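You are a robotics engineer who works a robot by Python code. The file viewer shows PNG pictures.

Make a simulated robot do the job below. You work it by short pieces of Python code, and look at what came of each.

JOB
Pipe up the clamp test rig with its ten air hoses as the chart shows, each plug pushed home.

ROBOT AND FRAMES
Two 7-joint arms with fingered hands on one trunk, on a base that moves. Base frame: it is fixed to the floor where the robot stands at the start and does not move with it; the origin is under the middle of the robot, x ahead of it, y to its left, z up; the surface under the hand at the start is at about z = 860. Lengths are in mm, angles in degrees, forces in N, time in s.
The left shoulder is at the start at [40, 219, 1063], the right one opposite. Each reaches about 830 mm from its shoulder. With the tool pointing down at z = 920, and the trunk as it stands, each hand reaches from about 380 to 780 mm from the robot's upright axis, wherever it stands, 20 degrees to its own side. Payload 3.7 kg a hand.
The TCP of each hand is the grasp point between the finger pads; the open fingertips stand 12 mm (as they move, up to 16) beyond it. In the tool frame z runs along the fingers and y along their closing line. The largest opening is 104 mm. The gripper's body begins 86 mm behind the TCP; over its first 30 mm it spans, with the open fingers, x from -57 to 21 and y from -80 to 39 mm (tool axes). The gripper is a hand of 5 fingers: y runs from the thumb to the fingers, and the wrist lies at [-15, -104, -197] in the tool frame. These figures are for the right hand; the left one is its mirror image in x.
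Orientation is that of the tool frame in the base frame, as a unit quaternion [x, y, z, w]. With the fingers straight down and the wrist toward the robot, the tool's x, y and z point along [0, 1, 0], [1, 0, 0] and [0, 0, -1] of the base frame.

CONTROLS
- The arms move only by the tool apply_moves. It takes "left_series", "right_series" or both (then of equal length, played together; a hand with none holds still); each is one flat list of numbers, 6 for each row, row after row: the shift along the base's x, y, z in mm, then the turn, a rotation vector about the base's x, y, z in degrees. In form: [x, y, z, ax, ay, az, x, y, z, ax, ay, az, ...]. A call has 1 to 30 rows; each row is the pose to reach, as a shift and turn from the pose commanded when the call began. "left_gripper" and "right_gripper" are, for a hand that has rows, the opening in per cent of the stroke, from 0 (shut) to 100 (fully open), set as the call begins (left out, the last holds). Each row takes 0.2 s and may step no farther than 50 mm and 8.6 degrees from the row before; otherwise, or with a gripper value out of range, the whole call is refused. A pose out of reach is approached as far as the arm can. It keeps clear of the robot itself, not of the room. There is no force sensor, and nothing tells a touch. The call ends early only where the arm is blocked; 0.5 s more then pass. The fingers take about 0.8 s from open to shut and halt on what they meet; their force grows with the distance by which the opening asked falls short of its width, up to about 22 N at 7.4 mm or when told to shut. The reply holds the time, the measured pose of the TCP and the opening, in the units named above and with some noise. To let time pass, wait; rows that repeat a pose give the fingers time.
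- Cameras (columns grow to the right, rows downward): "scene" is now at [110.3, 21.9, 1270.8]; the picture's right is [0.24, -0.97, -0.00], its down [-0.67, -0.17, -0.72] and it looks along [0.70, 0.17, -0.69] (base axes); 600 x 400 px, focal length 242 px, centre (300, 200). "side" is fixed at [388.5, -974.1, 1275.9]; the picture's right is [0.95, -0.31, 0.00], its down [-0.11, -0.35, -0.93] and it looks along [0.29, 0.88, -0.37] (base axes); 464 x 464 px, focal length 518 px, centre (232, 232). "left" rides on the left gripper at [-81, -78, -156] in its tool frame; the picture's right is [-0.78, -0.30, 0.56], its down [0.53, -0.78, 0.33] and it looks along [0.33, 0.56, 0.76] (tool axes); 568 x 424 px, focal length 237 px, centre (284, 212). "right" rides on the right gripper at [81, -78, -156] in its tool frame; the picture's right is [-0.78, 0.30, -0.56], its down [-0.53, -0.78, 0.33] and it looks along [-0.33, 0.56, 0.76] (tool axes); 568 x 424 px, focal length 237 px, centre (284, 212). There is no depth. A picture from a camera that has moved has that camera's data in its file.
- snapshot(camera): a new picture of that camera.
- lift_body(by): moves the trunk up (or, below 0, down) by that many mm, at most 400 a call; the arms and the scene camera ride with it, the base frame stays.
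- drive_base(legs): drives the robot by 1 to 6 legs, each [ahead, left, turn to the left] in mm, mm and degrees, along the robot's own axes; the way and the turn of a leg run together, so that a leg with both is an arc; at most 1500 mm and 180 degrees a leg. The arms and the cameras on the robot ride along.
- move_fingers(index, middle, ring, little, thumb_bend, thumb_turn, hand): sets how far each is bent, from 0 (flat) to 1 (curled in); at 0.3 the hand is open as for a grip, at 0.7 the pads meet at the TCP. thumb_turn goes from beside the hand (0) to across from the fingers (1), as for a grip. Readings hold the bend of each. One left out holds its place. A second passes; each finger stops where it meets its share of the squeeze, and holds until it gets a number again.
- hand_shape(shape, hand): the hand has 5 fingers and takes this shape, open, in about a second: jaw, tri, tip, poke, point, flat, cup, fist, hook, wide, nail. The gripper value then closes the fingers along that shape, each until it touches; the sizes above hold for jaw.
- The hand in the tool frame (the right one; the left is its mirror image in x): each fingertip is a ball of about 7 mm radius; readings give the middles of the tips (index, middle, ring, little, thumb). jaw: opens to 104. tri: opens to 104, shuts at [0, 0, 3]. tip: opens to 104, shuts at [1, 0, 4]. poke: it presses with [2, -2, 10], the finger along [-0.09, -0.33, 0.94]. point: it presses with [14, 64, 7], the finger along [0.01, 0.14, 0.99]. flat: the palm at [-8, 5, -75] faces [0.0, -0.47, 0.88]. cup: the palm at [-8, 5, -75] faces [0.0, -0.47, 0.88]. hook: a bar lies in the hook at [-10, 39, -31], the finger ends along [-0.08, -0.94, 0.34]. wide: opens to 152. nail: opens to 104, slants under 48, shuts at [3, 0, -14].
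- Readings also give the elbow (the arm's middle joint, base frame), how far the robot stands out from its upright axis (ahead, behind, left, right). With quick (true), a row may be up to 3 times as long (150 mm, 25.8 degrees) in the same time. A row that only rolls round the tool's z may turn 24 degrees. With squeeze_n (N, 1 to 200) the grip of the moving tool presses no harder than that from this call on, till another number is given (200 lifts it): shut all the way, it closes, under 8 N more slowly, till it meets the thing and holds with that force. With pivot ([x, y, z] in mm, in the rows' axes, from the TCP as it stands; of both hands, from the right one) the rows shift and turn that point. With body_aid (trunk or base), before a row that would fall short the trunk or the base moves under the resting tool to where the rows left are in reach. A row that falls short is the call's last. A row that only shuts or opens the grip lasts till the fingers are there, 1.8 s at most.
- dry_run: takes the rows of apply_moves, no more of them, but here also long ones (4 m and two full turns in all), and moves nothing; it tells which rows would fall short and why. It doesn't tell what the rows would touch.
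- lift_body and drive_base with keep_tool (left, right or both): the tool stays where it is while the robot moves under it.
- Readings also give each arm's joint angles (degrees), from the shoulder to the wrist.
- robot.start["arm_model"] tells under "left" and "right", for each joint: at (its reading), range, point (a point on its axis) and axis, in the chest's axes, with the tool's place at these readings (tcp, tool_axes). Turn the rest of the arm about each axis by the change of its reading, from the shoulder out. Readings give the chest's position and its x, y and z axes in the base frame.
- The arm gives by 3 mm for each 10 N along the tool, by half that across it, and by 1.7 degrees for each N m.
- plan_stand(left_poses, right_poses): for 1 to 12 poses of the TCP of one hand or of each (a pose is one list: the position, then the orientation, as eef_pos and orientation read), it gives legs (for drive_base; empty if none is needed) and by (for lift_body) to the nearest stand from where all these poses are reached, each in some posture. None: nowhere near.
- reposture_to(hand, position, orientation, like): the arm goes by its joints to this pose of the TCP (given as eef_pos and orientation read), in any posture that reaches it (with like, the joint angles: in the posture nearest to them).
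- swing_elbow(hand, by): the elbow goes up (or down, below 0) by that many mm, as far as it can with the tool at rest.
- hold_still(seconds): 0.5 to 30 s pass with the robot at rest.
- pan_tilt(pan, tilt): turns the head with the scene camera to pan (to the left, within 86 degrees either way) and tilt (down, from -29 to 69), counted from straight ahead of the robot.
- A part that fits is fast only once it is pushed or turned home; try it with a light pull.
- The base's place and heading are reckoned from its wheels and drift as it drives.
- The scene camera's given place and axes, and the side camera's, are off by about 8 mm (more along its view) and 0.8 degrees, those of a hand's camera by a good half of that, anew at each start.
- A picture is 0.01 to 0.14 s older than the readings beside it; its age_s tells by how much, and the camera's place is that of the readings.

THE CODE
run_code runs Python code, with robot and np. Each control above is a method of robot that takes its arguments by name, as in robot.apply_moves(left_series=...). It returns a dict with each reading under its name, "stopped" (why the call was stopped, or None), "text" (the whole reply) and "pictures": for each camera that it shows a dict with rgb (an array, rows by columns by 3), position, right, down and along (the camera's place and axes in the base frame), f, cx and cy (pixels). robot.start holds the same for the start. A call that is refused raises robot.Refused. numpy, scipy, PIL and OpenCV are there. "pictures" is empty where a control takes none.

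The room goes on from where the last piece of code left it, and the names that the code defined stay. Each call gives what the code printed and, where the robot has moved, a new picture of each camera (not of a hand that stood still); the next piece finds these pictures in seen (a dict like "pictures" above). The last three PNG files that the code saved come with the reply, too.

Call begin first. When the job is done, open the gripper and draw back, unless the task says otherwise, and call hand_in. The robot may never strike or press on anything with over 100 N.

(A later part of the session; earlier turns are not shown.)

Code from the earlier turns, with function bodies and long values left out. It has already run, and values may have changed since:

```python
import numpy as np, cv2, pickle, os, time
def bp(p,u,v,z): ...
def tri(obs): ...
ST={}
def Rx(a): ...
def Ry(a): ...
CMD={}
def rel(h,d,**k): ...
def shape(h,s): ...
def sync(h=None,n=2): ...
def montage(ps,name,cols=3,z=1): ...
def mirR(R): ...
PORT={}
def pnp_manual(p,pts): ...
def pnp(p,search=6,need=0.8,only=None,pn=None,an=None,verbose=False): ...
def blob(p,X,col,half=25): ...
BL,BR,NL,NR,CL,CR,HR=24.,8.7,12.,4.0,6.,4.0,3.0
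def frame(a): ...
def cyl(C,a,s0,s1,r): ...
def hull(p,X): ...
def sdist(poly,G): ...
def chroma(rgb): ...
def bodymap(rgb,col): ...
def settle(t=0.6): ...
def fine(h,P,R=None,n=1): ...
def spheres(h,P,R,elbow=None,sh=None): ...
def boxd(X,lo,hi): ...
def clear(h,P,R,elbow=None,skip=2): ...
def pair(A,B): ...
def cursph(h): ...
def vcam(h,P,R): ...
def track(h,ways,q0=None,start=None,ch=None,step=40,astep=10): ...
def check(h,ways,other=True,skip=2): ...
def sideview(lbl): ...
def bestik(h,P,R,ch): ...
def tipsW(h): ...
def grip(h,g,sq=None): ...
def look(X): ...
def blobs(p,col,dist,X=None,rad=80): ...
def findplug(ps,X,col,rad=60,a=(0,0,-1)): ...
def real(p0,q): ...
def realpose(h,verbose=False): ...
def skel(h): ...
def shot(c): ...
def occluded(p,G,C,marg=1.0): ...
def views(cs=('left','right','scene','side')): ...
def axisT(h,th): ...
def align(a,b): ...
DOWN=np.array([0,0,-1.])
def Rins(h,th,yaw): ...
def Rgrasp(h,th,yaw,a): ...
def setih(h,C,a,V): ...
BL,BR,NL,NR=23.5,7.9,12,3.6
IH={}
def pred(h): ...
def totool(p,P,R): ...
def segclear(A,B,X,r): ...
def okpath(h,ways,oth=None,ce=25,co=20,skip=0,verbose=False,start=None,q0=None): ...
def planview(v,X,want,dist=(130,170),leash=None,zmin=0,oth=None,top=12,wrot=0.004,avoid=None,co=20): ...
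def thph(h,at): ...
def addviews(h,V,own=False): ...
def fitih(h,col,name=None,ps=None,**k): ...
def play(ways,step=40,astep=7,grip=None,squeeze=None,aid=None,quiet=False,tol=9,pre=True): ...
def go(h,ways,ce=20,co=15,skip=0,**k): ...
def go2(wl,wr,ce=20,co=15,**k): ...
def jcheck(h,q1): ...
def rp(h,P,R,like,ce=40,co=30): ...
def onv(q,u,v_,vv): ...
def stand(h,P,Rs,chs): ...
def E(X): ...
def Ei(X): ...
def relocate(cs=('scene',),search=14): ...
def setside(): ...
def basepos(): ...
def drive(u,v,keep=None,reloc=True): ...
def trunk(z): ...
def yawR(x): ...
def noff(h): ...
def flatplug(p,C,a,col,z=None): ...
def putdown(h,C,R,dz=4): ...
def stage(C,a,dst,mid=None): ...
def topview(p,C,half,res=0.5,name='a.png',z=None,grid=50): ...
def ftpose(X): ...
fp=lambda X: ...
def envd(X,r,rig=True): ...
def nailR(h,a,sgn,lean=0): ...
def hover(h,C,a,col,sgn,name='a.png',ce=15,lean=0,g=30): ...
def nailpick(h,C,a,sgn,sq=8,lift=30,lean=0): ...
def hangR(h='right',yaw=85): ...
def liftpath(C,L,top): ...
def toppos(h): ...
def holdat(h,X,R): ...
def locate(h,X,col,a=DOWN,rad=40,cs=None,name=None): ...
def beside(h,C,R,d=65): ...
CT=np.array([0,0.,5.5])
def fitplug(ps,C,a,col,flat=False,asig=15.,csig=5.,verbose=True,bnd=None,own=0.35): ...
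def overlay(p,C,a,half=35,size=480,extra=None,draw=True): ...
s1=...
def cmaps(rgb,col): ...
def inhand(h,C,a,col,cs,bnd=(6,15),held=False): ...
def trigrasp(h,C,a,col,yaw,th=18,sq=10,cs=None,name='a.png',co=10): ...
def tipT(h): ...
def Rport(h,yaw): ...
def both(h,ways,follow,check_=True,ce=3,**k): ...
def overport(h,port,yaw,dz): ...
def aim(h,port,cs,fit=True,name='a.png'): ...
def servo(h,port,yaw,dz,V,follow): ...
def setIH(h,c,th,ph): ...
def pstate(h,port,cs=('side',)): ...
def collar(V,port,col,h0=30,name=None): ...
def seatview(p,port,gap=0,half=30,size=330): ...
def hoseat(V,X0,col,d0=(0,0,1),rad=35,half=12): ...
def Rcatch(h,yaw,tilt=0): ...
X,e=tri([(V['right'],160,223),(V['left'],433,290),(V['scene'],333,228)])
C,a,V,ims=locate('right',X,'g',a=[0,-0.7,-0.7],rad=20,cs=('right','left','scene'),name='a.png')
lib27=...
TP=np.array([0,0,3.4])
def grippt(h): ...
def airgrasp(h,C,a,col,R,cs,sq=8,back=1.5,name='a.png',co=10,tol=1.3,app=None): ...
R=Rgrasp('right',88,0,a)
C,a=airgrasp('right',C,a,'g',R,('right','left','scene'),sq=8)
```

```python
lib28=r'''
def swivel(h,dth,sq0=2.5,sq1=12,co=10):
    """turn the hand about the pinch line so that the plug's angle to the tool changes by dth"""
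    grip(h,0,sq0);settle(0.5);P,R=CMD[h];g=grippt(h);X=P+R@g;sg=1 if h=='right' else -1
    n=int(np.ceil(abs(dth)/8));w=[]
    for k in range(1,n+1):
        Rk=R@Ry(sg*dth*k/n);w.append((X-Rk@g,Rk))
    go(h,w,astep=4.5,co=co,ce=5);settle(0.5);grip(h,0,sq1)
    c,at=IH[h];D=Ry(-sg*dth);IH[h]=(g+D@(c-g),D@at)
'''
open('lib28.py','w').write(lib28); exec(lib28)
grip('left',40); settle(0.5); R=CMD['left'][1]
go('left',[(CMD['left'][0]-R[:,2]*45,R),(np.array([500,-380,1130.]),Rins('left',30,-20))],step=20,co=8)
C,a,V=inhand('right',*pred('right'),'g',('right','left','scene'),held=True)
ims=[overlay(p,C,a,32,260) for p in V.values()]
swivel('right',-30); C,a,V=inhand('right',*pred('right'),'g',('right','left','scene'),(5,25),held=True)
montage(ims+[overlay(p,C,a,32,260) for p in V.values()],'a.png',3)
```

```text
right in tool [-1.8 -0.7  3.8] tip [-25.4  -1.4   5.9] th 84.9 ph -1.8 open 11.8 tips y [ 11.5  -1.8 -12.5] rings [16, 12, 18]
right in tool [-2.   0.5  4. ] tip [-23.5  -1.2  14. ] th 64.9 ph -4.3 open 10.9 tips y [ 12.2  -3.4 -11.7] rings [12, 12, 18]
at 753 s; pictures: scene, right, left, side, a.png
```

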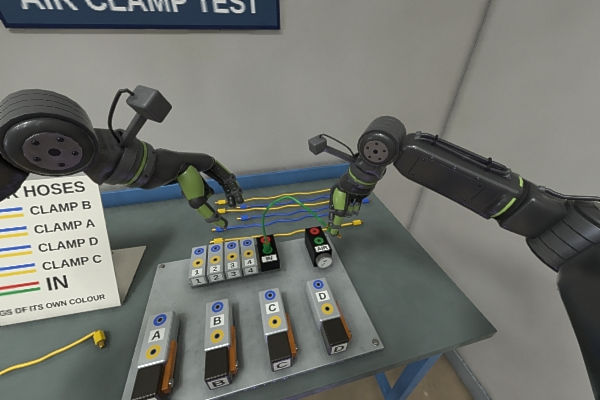

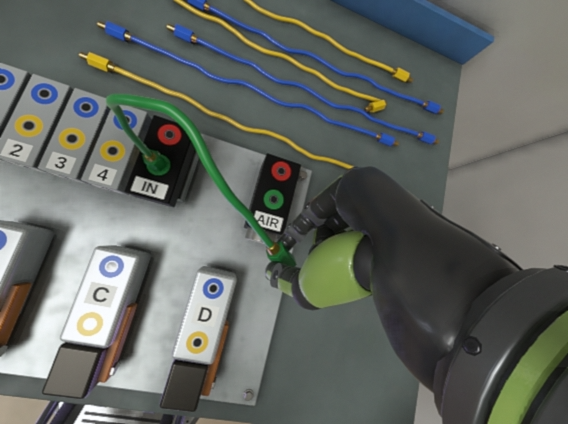

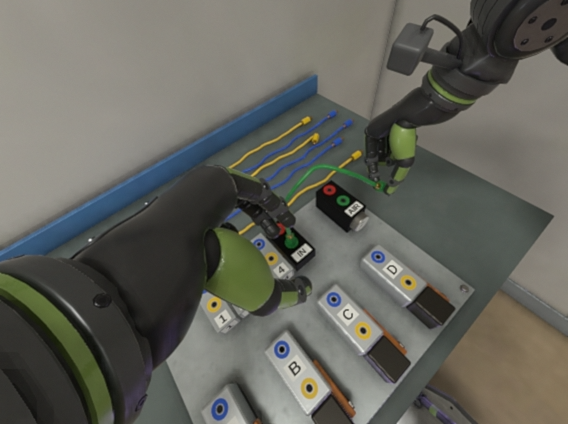

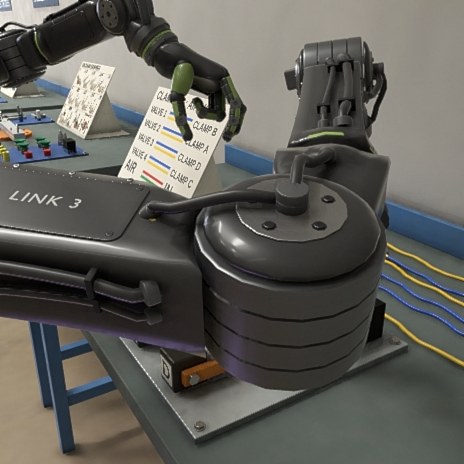

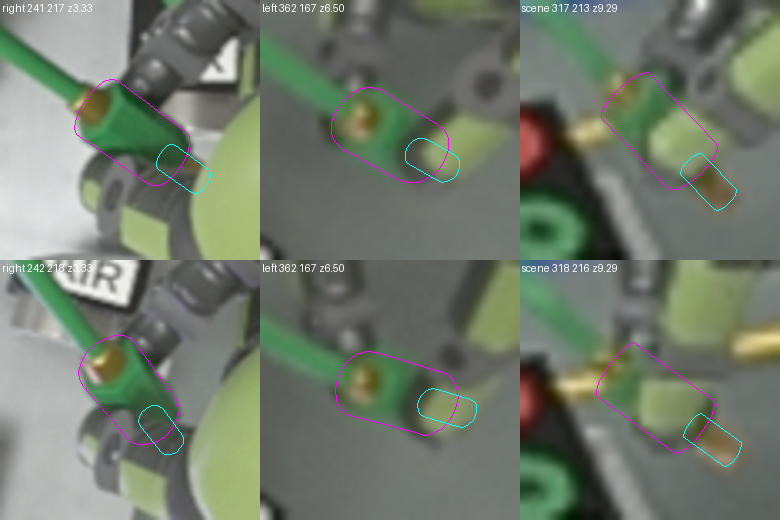

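```python
def plugpose(h,C,yaw,a=DOWN):
    R=align(DOWN,a)@Rport(h,yaw); return (np.asarray(C,float)-R@IH[h][0],R)
grip('right',0,14)
Cn=PORT['AIRg']+[-15,-5,85]
go('right',[plugpose('right',Cn,0)],step=10,astep=4); settle()
C,a,V=inhand('right',*pred('right'),'g',('right','left','scene'),(5,25),held=True); print(a)
ims=[overlay(p,C,a,32,260) for p in V.values()]
swivel('right',25-thph('right',IH['right'][1])[0]-5,1.5,14); C,a,V=inhand('right',*pred('right'),'g',('right','left','scene'),(5,25),held=True); print(a)
montage(ims+[overlay(p,C,a,32,260) for p in V.values()],'a.png',3)
```

```text
right in tool [ 1.2 -0.7  3.5] tip [-20.8  -1.4  12.6] th 67.5 ph -1.7 open 8.3 tips y [ 12.2  -1.7 -11.7] rings [12, 12, 18]
[ 0. -0. -1.]
right in tool [7.2 4.8 0.7] tip [ -7.8 -11.8   8.7] th 62.0 ph -44.2 open 10.3 tips y [ 10.3  -4.4 -10.8] rings [10, 12, 18]
[-0.7 -0.5 -0.6]
at 763 s; pictures: scene, right, side, a.png
```

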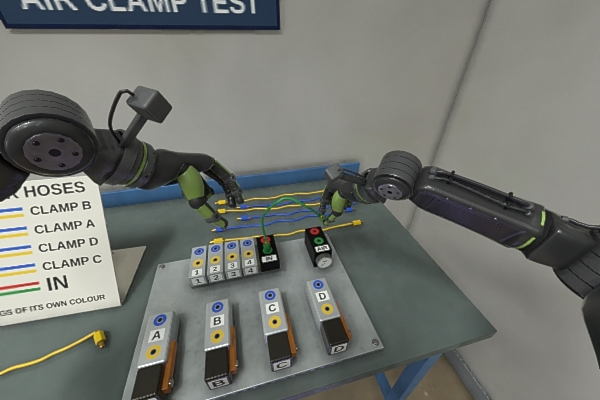

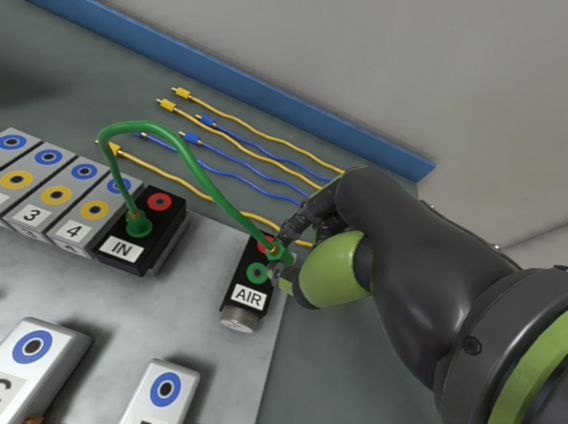

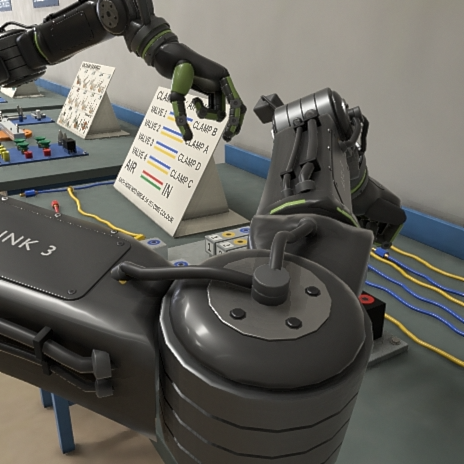

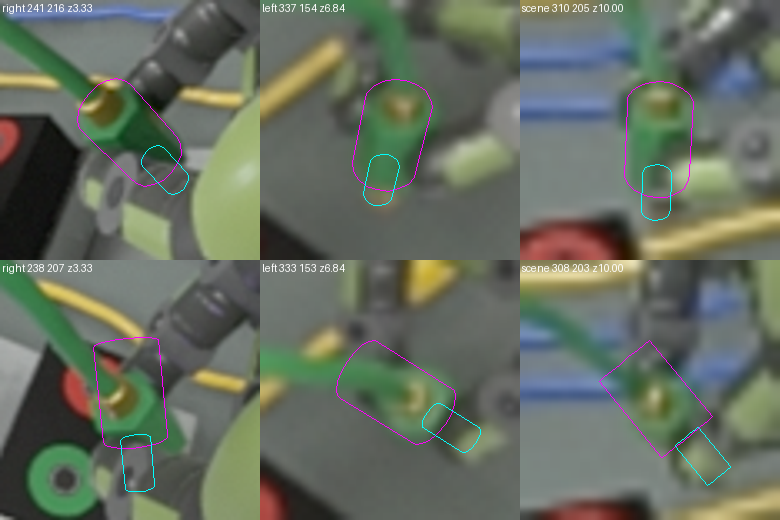

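```python
s2=s1.replace("    return c,aa\n","    LAST['cost']=s_.cost/len(s_.fun)\n    return c,aa\n")
lib29="LAST={}\n"+s2+r'''
def refit(h,col,cs,ths,name='a.png',back=1.0):
    V=views(cs);P,R=V[h]['real'];g=grippt(h);out=[]
    for th in ths:
        at=axisT(h,th);C,a=fitplug(list(V.values()),P+R@(g+at*back),R@at,col,verbose=False,bnd=(4,14),gp=P+R@g)
        out.append((LAST['cost'],C,a))
    _,C,a=min(out,key=lambda o:o[0]);C,a=fitplug(list(V.values()),C,a,col,verbose=False,bnd=(2,6),gp=P+R@g)
    IH[h]=(R.T@(C-P),R.T@a);c,at=IH[h]
    print(h,'in tool',c,'tip',tipT(h),'th %.1f ph %.1f'%thph(h,at),'axis',np.round(a,2).tolist(),'open',ST[h+'_opening'],'costs',[round(o[0],2) for o in out])
    ims=[overlay(p,C,a,32,260) for p in V.values()]
    if name: montage(ims,name,4)
    return C,a,V,ims
'''
open('lib29.py','w').write(lib29); exec(lib29)
C,a,V,ims=refit('right','g',('right','left','scene'),(20,40,60,80))
for sq in (14,6,3,1):
    grip('right',0,sq); settle(1); t=np.array(ST['right_fingertips']); print(sq,ST['right_opening'],t[0,1]-t[4,1])
grip('right',0,8)
```

```text
right in tool [ 2.3 -0.1  3. ] tip [-17.3   3.2  15.9] th 56.7 ph 8.0 axis [0.19, -0.63, -0.76] open 10.3 costs [np.float64(0.28), np.float64(0.07), np.float64(0.12), np.float64(0.44)]
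14 9.2 19.3
6 7.6 22.5
3 8.1 24.0
1 7.7 24.0
at 770 s; pictures: scene, side, a.png
```

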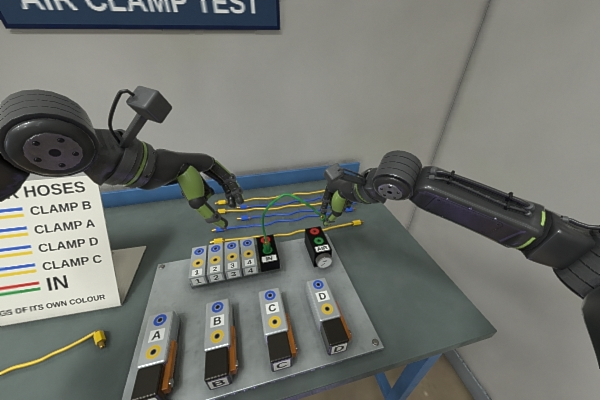

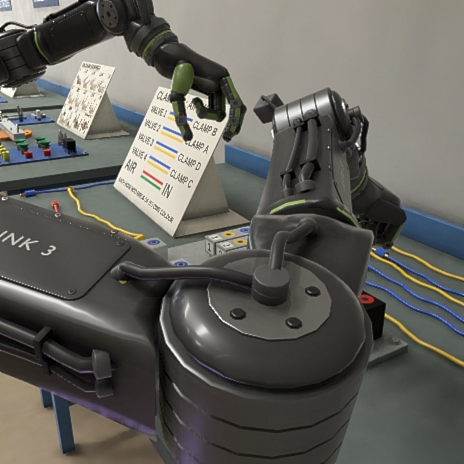

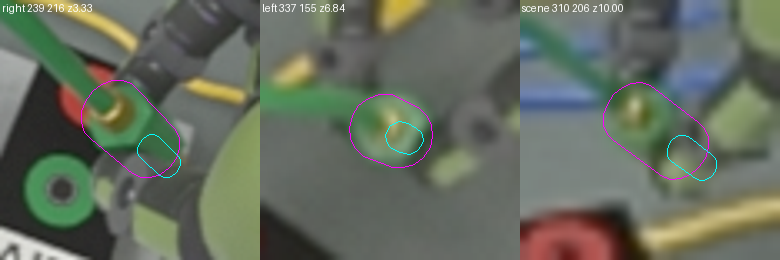

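```python
Cn=PORT['INg']+[-8,-85,105]; an=Rx(12)@DOWN; print(an)
go('right',[plugpose('right',Cn,0,an)],step=10,astep=4,co=8); settle()
C,a,V,ims=refit('right','g',('right','left','scene'),(45,60,75),None)
grip('right',34); settle(1.5)
V=views(('right','left','scene')); C2,a2=fitplug(list(V.values()),C,a,'g',bnd=(20,35)); C2,a2=fitplug(list(V.values()),C2,a2,'g')
montage(ims+[overlay(p,C2,a2,45,260) for p in V.values()],'a.png',3); print(C,a)
```

```text
[ 0.   0.2 -1. ]
right in tool [ 0.  -0.4  3.7] tip [-20.7  -1.7  15.2] th 60.9 ph -3.1 axis [-0.19, 0.13, -0.97] open 8.8 costs [np.float64(0.14), np.float64(0.21), np.float64(0.21)]
plug [ 607.  -525.9 1039.1] [0.319, 0.556, -0.767] rms 0.409
plug [ 594.  -545.9 1059.1] [0.409, 0.606, -0.682] rms 0.462
[ 587.8 -525.3 1019.2] [-0.2  0.1 -1. ]
at 777 s; pictures: scene, right, side, a.png
```

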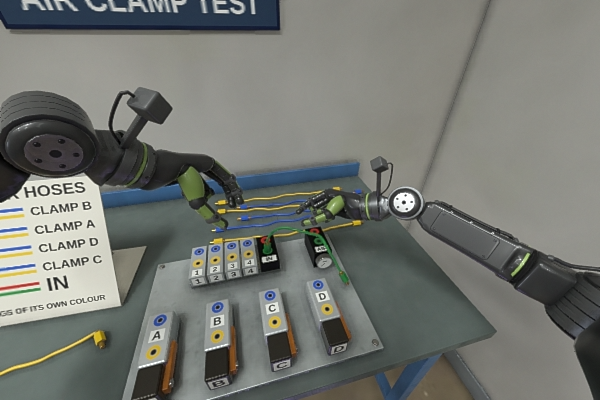

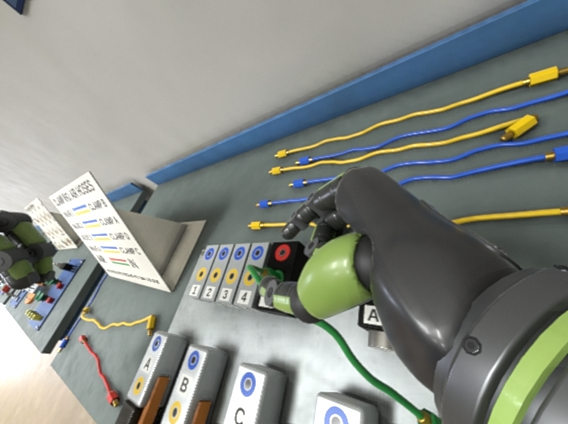

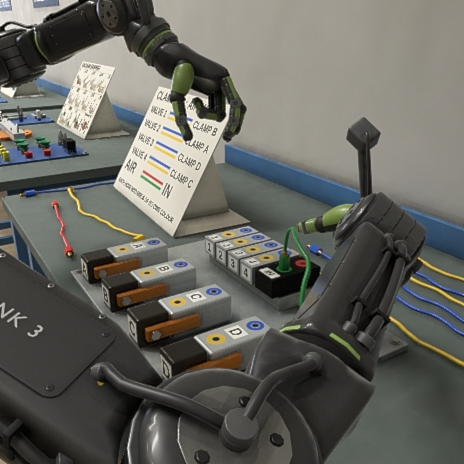

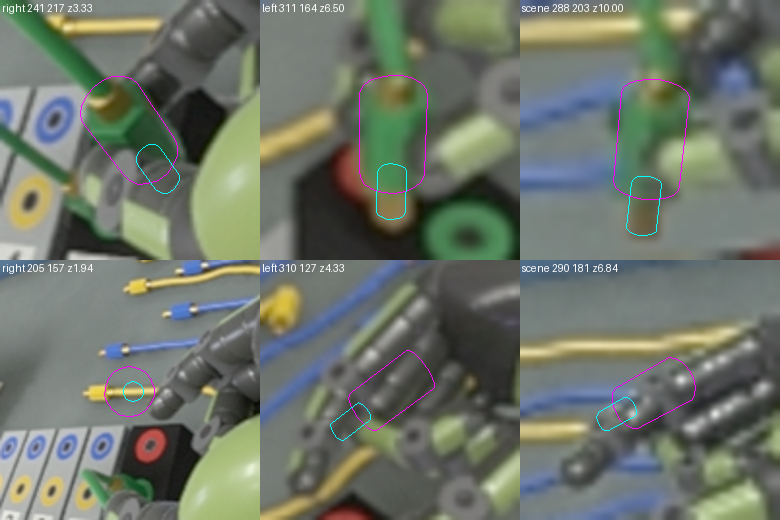

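```python
go('right',[(np.array([560,-600,1080.]),Rins('right',45,0)),(np.array([500,-700,1060.]),Rins('right',25,0))],step=25,co=8)
go('left',(np.array([520,-420,1090.]),Rins('left',25,-25))); settle()
V=views(('right','left','scene'))
X=bp(V['scene'],343,276,885); print(X)
C,a,V,ims=locate('right',X,'g',a=[-0.3,-0.5,-0.7],rad=40,cs=('right','left','scene'))
lib30=r'''
def trace(V,C,a,col,n=12,ds=15):
    """follow a hose from the plug at C with axis a"""
    import io,contextlib
    X=C-a*(BL/2+CL+4);d=-a;out=[]
    for k in range(n):
        with contextlib.redirect_stdout(io.StringIO()): X,d,_=hoseat(V,X+d*ds,col,d,8,7)
        out.append((X,d))
    return out
'''
open('lib30.py','w').write(lib30); exec(lib30)
tr=trace(V,C,a,'g',9)
for k,(X,d) in enumerate(tr): print(22+15*(k+1),X,np.round(d,2).tolist())
montage([overlay(p,tr[3][0],None,130,400,[t[0] for t in tr]) for p in V.values()],'a.png',3)
```

```text
[ 502.4 -613.   885. ]
blob [ 497.4 -615.2  882. ] err 1.7 ['right', 'left', 'scene']
plug [ 500.3 -613.6  884.3] [-0.309, -0.46, -0.832] rms 0.136
at [ 500.3 -613.6  884.4] axis [-0.31, -0.46, -0.83] tilt 34
37 [ 512.1 -598.   915.5] [0.24, 0.35, 0.91]
52 [ 515.6 -592.7  929.1] [0.24, 0.35, 0.91]
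67 [ 519.  -585.5  942. ] [0.22, 0.49, 0.85]
82 [ 523.8 -579.8  955.2] [0.3, 0.3, 0.91]
97 [ 530.1 -574.4  967.9] [0.54, 0.42, 0.73]
112 [ 538.8 -568.8  978.8] [0.54, 0.42, 0.73]
127 [ 546.2 -559.2  988.4] [0.39, 0.89, 0.24]
142 [ 553.3 -545.6  989.1] [0.25, 0.94, 0.24]
157 [ 555.  -531.7  995.6] [-0.18, 0.73, 0.66]
at 781 s; pictures: scene, right, left, side, a.png
```

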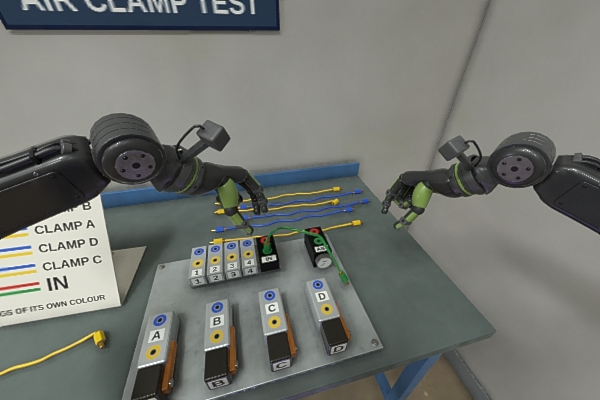

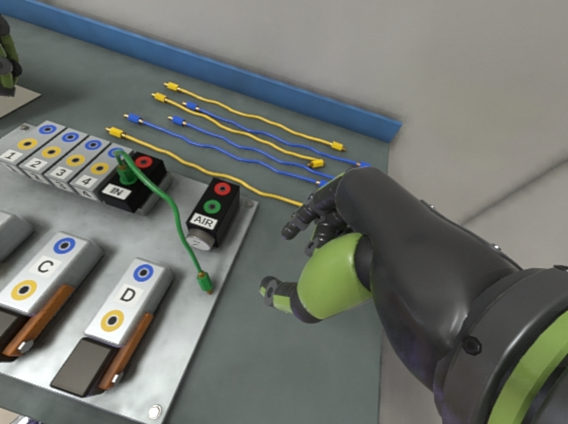

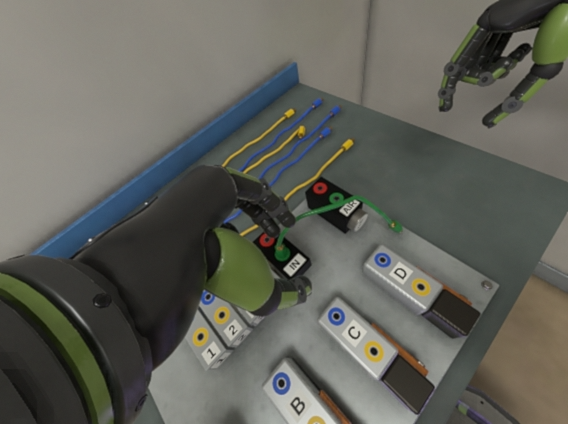

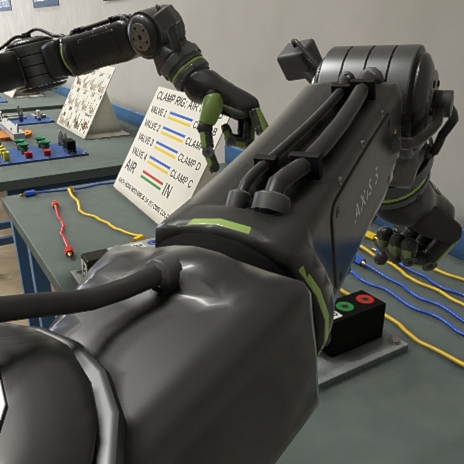

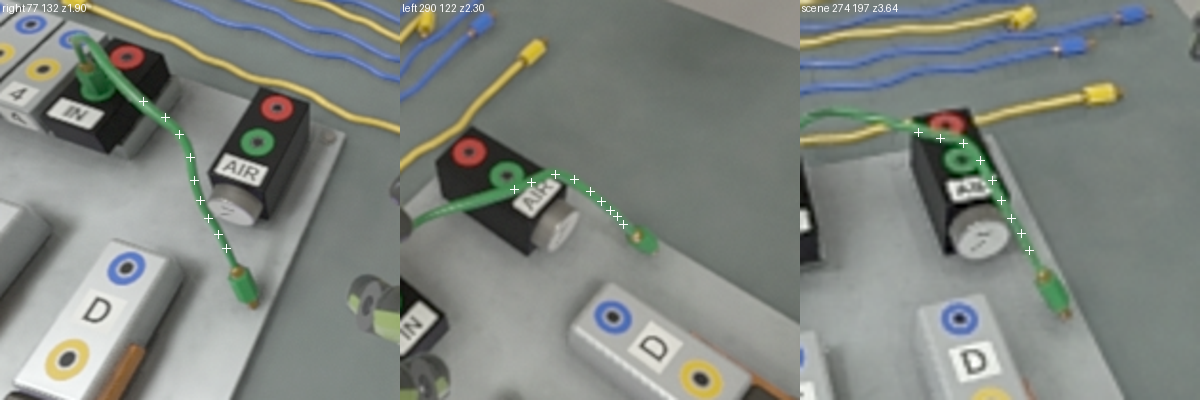

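```python
shape('right','tri'); grip('right',34)
for yaw in (-30,-15,0,15):
    R=Rgrasp('right',18,yaw,a); P=C-R@CT
    o=okpath('right',[(P+R@[-30,0,-30],R),(P,R)],ce=0,co=0); print(yaw,o and {k:np.round(v) for k,v in o.items() if k!='el'},clear('right',P,R,None,0))
```

```text
-30 {'env': np.float64(10.0), 'oth': np.float64(37.0), 'mg': np.float64(4.0), 'q': array([  68.,   38.,  -79.,  109.,   39., -111.,   88.])} (10.0, 'air', 3)
-15 {'env': np.float64(1.0), 'oth': np.float64(44.0), 'mg': np.float64(13.0), 'q': array([  68.,   42.,  -76.,  108.,   45., -102.,   73.])} (0.7, 'air', 3)
0 None (-7.2, 'air', 3)
15 None (-12.0, 'air', 3)
at 784 s; pictures: scene, side
```

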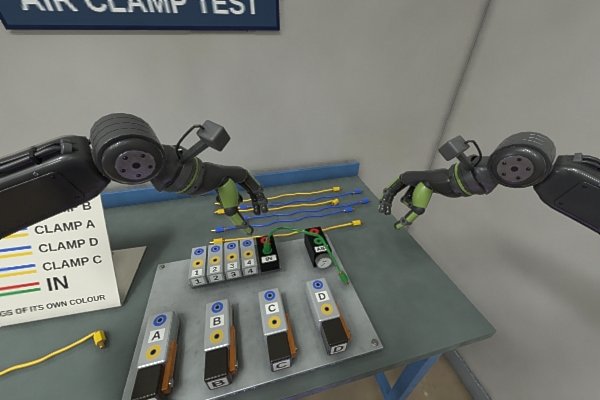

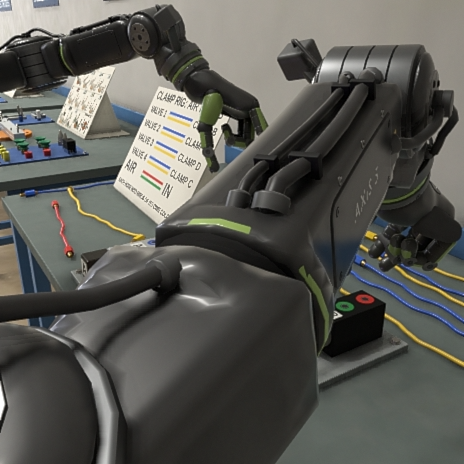

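```python
go('left',(np.array([480,-430,1020.]),Rins('left',45,-15))); grip('right',30)
R=Rgrasp('right',22,-25,a); P=C-R@CT
go('right',[(P+R@[-45,0,-45],R)],ce=5,step=20); settle()
C,a,V,ims=locate('right',C,'g',a=a,rad=20,cs=('right','left','scene'))
C,a=trigrasp('right',C,a,'g',-25,th=22,sq=10,cs=('right','left','scene'))
```

```text
blob [ 496.2 -613.7  883.4] err 0.9 ['right', 'left', 'scene']
plug [ 500.2 -612.8  885.5] [-0.316, -0.438, -0.842] rms 0.09
at [ 500.1 -612.8  885.6] axis [-0.31, -0.44, -0.84] tilt 33
right in tool [0.3 1.  6.9] tip [-7.8  0.2 29.2] th 19.9 ph -1.9 open 32.6 tips y [ 21.6  22.8 -23.7] rings [3, 5, 10]
right in tool [ 5.6 -0.1 -3.4] tip [-3.8 -3.9 18.1] th 23.6 ph -9.2 open 7.4 tips y [ 10.8   5.7 -13.6] rings [3, 6, 10]
at 795 s; pictures: scene, right, left, side, a.png
```

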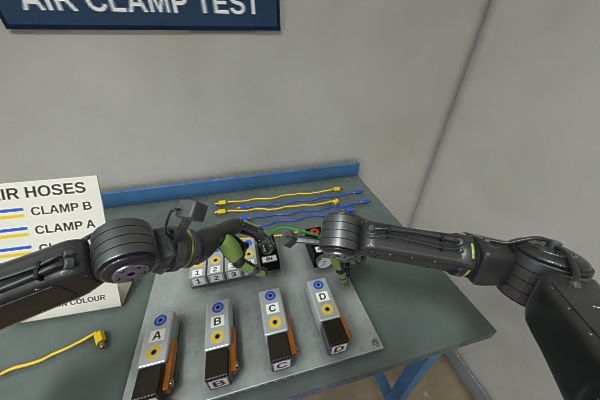

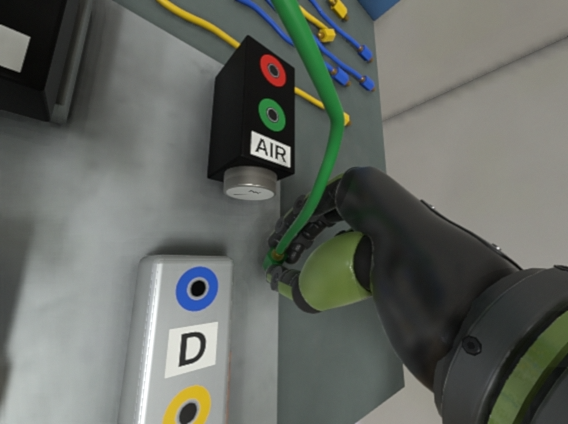

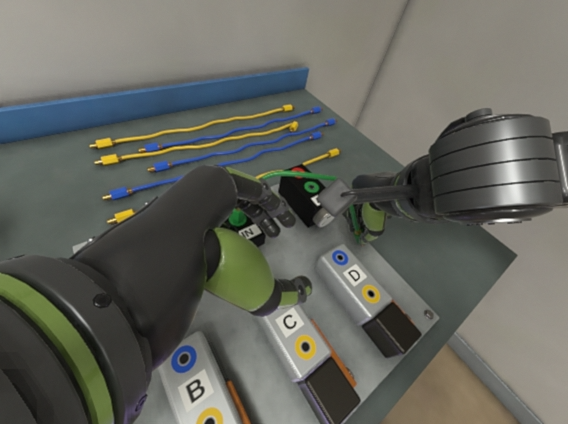

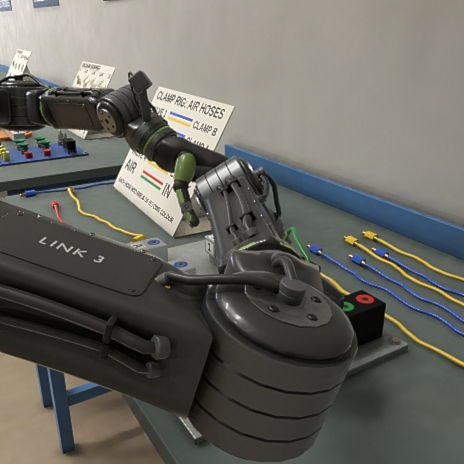

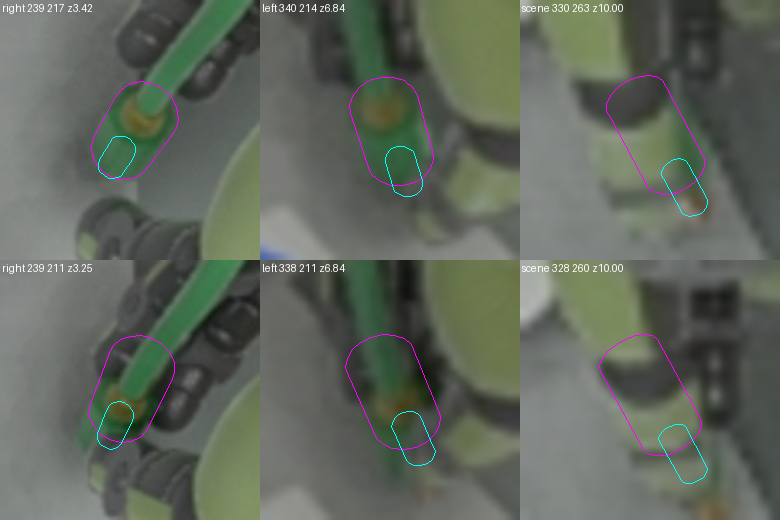

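```python
setIH('right',[1.5,-1,7],18,-2)
t0=ST['clock']
w=[plugpose('right',[540,-600,975],-10,align(DOWN,a)@DOWN*0.5+DOWN*0.5),overport('right','AIRg',10,25)]
go('left',(np.array([440,-380,1020.]),Rins('left',45,-15)))
go('right',w,step=20,astep=6,ce=5)
C,a=pred('right')
hs=np.array([[*(PORT['INg']+[0,-dv,z]),22] for dv,z in((0,15),(0,50),(0,90),(20,120),(60,130),(100,110),(130,70))])
pv=planview('left',C+a*12,[-0.65,0.6,0.42],dist=(150,190),avoid=hs)
go('left',pv,step=35); look(C); settle(0.5)
C,a,V,ims=refit('right','g',('right','left','scene'),(10,25),back=3); print(ST['clock']-t0,np.array(ST['right_fingertips'])[[0,1,4]])
```

```text
view left (45, -15, -30, (0.75, -0.4), 190) off 17 P [ 696.2 -465.9  980.7] {'env': np.float64(54.0), 'oth': np.float64(83.0), 'mg': np.float64(38.0), 'el': array([ 371., -116., 1141.])}
right in tool [ 3.8 -3.2 10.7] tip [ -2.1 -11.2  32.3] th 15.3 ph -19.6 axis [-0.3, -0.01, -0.95] open 5.9 costs [np.float64(0.14), np.float64(0.16)]
8.399999999999977 [[  9.2  12.2   5.1]
 [ -9.    4.2   3.3]
 [  0.4 -11.7   1.6]]
at 804 s; pictures: scene, right, left, side, a.png
```

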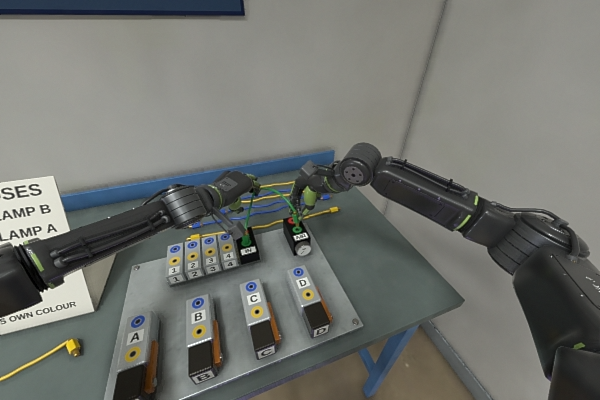

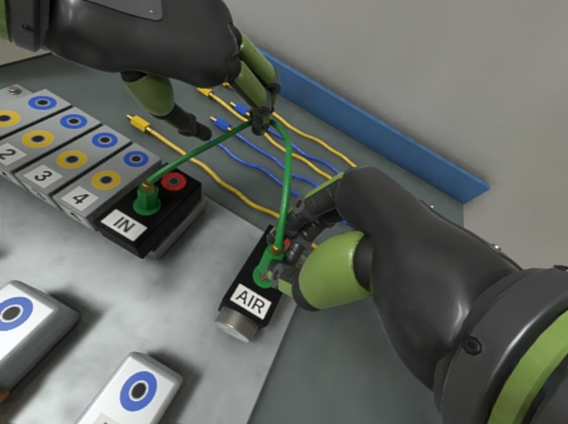

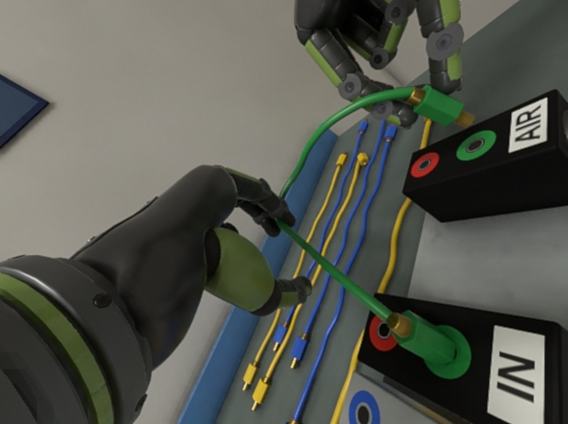

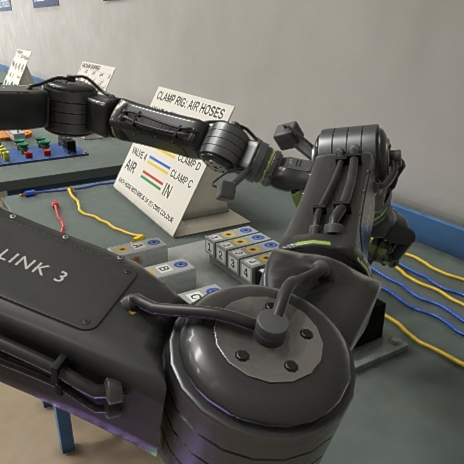

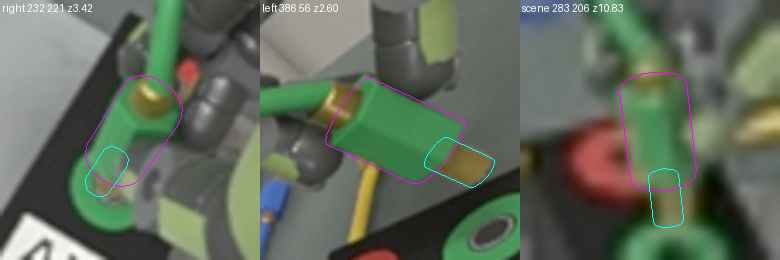

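```python
lib31=r'''
def steer(h,port,yaw,dzs,cs,follow=False,tol=0.9,atol=4,n=4,name='a.png'):
    ims=[];V=views(cs);col=port[-1]
    for dz in dzs:
      for it in range(n):
        both(h,[servo(h,port,yaw,dz,V,follow)],follow,check_=False,step=15,astep=5);settle(0.5)
        V=views(cs);P,R=V[h]['real'];C,a=P+R@IH[h][0],R@IH[h][1]
        C,a=fitplug(list(V.values()),C,a,col,verbose=False,bnd=(3,9),gp=P+R@grippt(h),gw=GW);IH[h]=(R.T@(C-P),R.T@a)
        e=C+a*(BL/2+NL)-PORT[port];tl=np.degrees(np.arccos(-a[2]))
        print(dz,'tip-port',e,'tilt %.1f'%tl,'c',IH[h][0],'th %.0f ph %.0f'%thph(h,IH[h][1]),'cost %.2f'%LAST['cost'])
        if np.linalg.norm(e[:2])<(tol if dz==dzs[-1] else 3) and tl<atol+(0 if dz==dzs[-1] else 3): break
      ims+=[overlay(p,C,a,34,250,[PORT[port]]) for p in V.values()]
    if name: montage(ims[-2*len(cs):],name,len(cs))
    return e,V
GW=3
def servo(h,port,yaw,dz,V,follow):
    Pr,Rr=V[h]['real'];P,R=overport(h,port,yaw,dz);D=CMD[h][1]@Rr.T
    return (P+(CMD[h][0]-Pr),D@R)
'''
open('lib31.py','w').write(lib31); exec(lib31)
e,V=steer('right','AIRg',10,(12,3),('right','left','scene'))
```

```text
12 tip-port [ 5.7 -4.2 14.3] tilt 9.0 c [ 2.9 -0.1 10.1] th 23 ph -14 cost 0.21
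12 tip-port [-1.7  1.5 12.3] tilt 3.3 c [ 4.3 -0.4 11. ] th 20 ph -16 cost 0.10
3 tip-port [ 0.1 -0.8  4.8] tilt 5.9 c [ 3.5 -1.5  8.1] th 27 ph -15 cost 0.33
3 tip-port [ 1.  -0.7  2.7] tilt 0.4 c [ 4.7 -1.4  9.1] th 27 ph -15 cost 0.35
3 tip-port [ 0.3 -0.1  2.6] tilt 0.4 c [ 4.9 -1.2 11. ] th 27 ph -14 cost 0.34
at 810 s; pictures: scene, right, side, a.png
```

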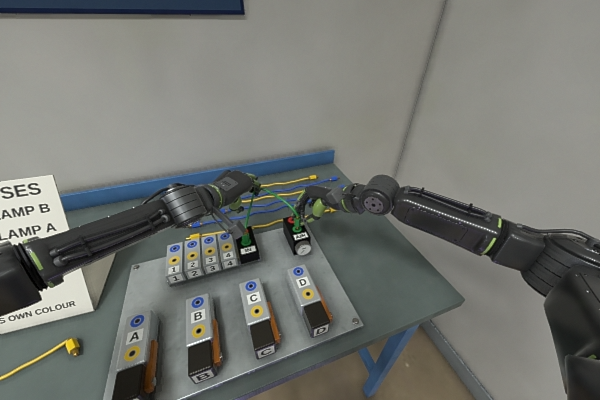

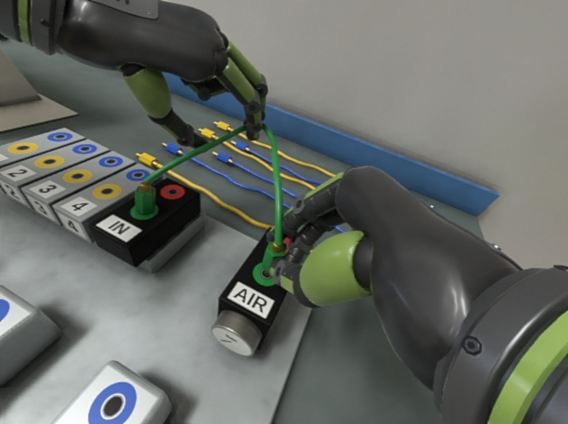

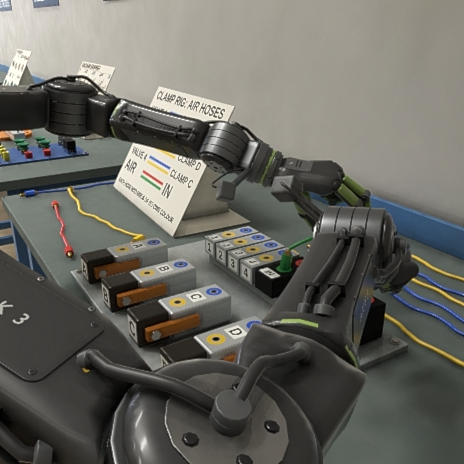

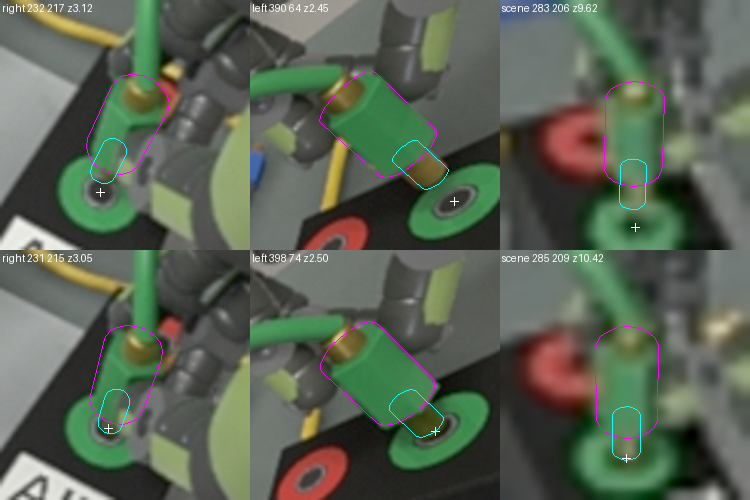

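```python
import time
open('A.txt','w').write(''.join('#####%s\n'%i+open(f'lib{i}.py').read() for i in ['']+list(range(2,8))))
open('B.txt','w').write(''.join('#####%s\n'%i+open(f'lib{i}.py').read() for i in range(10,15)))
open('C.txt','w').write(''.join('#####%s\n'%i+open(f'lib{i}.py').read() for i in [17,18,19,20,21,24,25])+open('lib22.py').read()[:1500])
print([len(open(f).read()) for f in ('A.txt','B.txt','C.txt')])
```

```text
[14100, 12878, 11437]
at 810 s; pictures: none, as the robot has not moved
```

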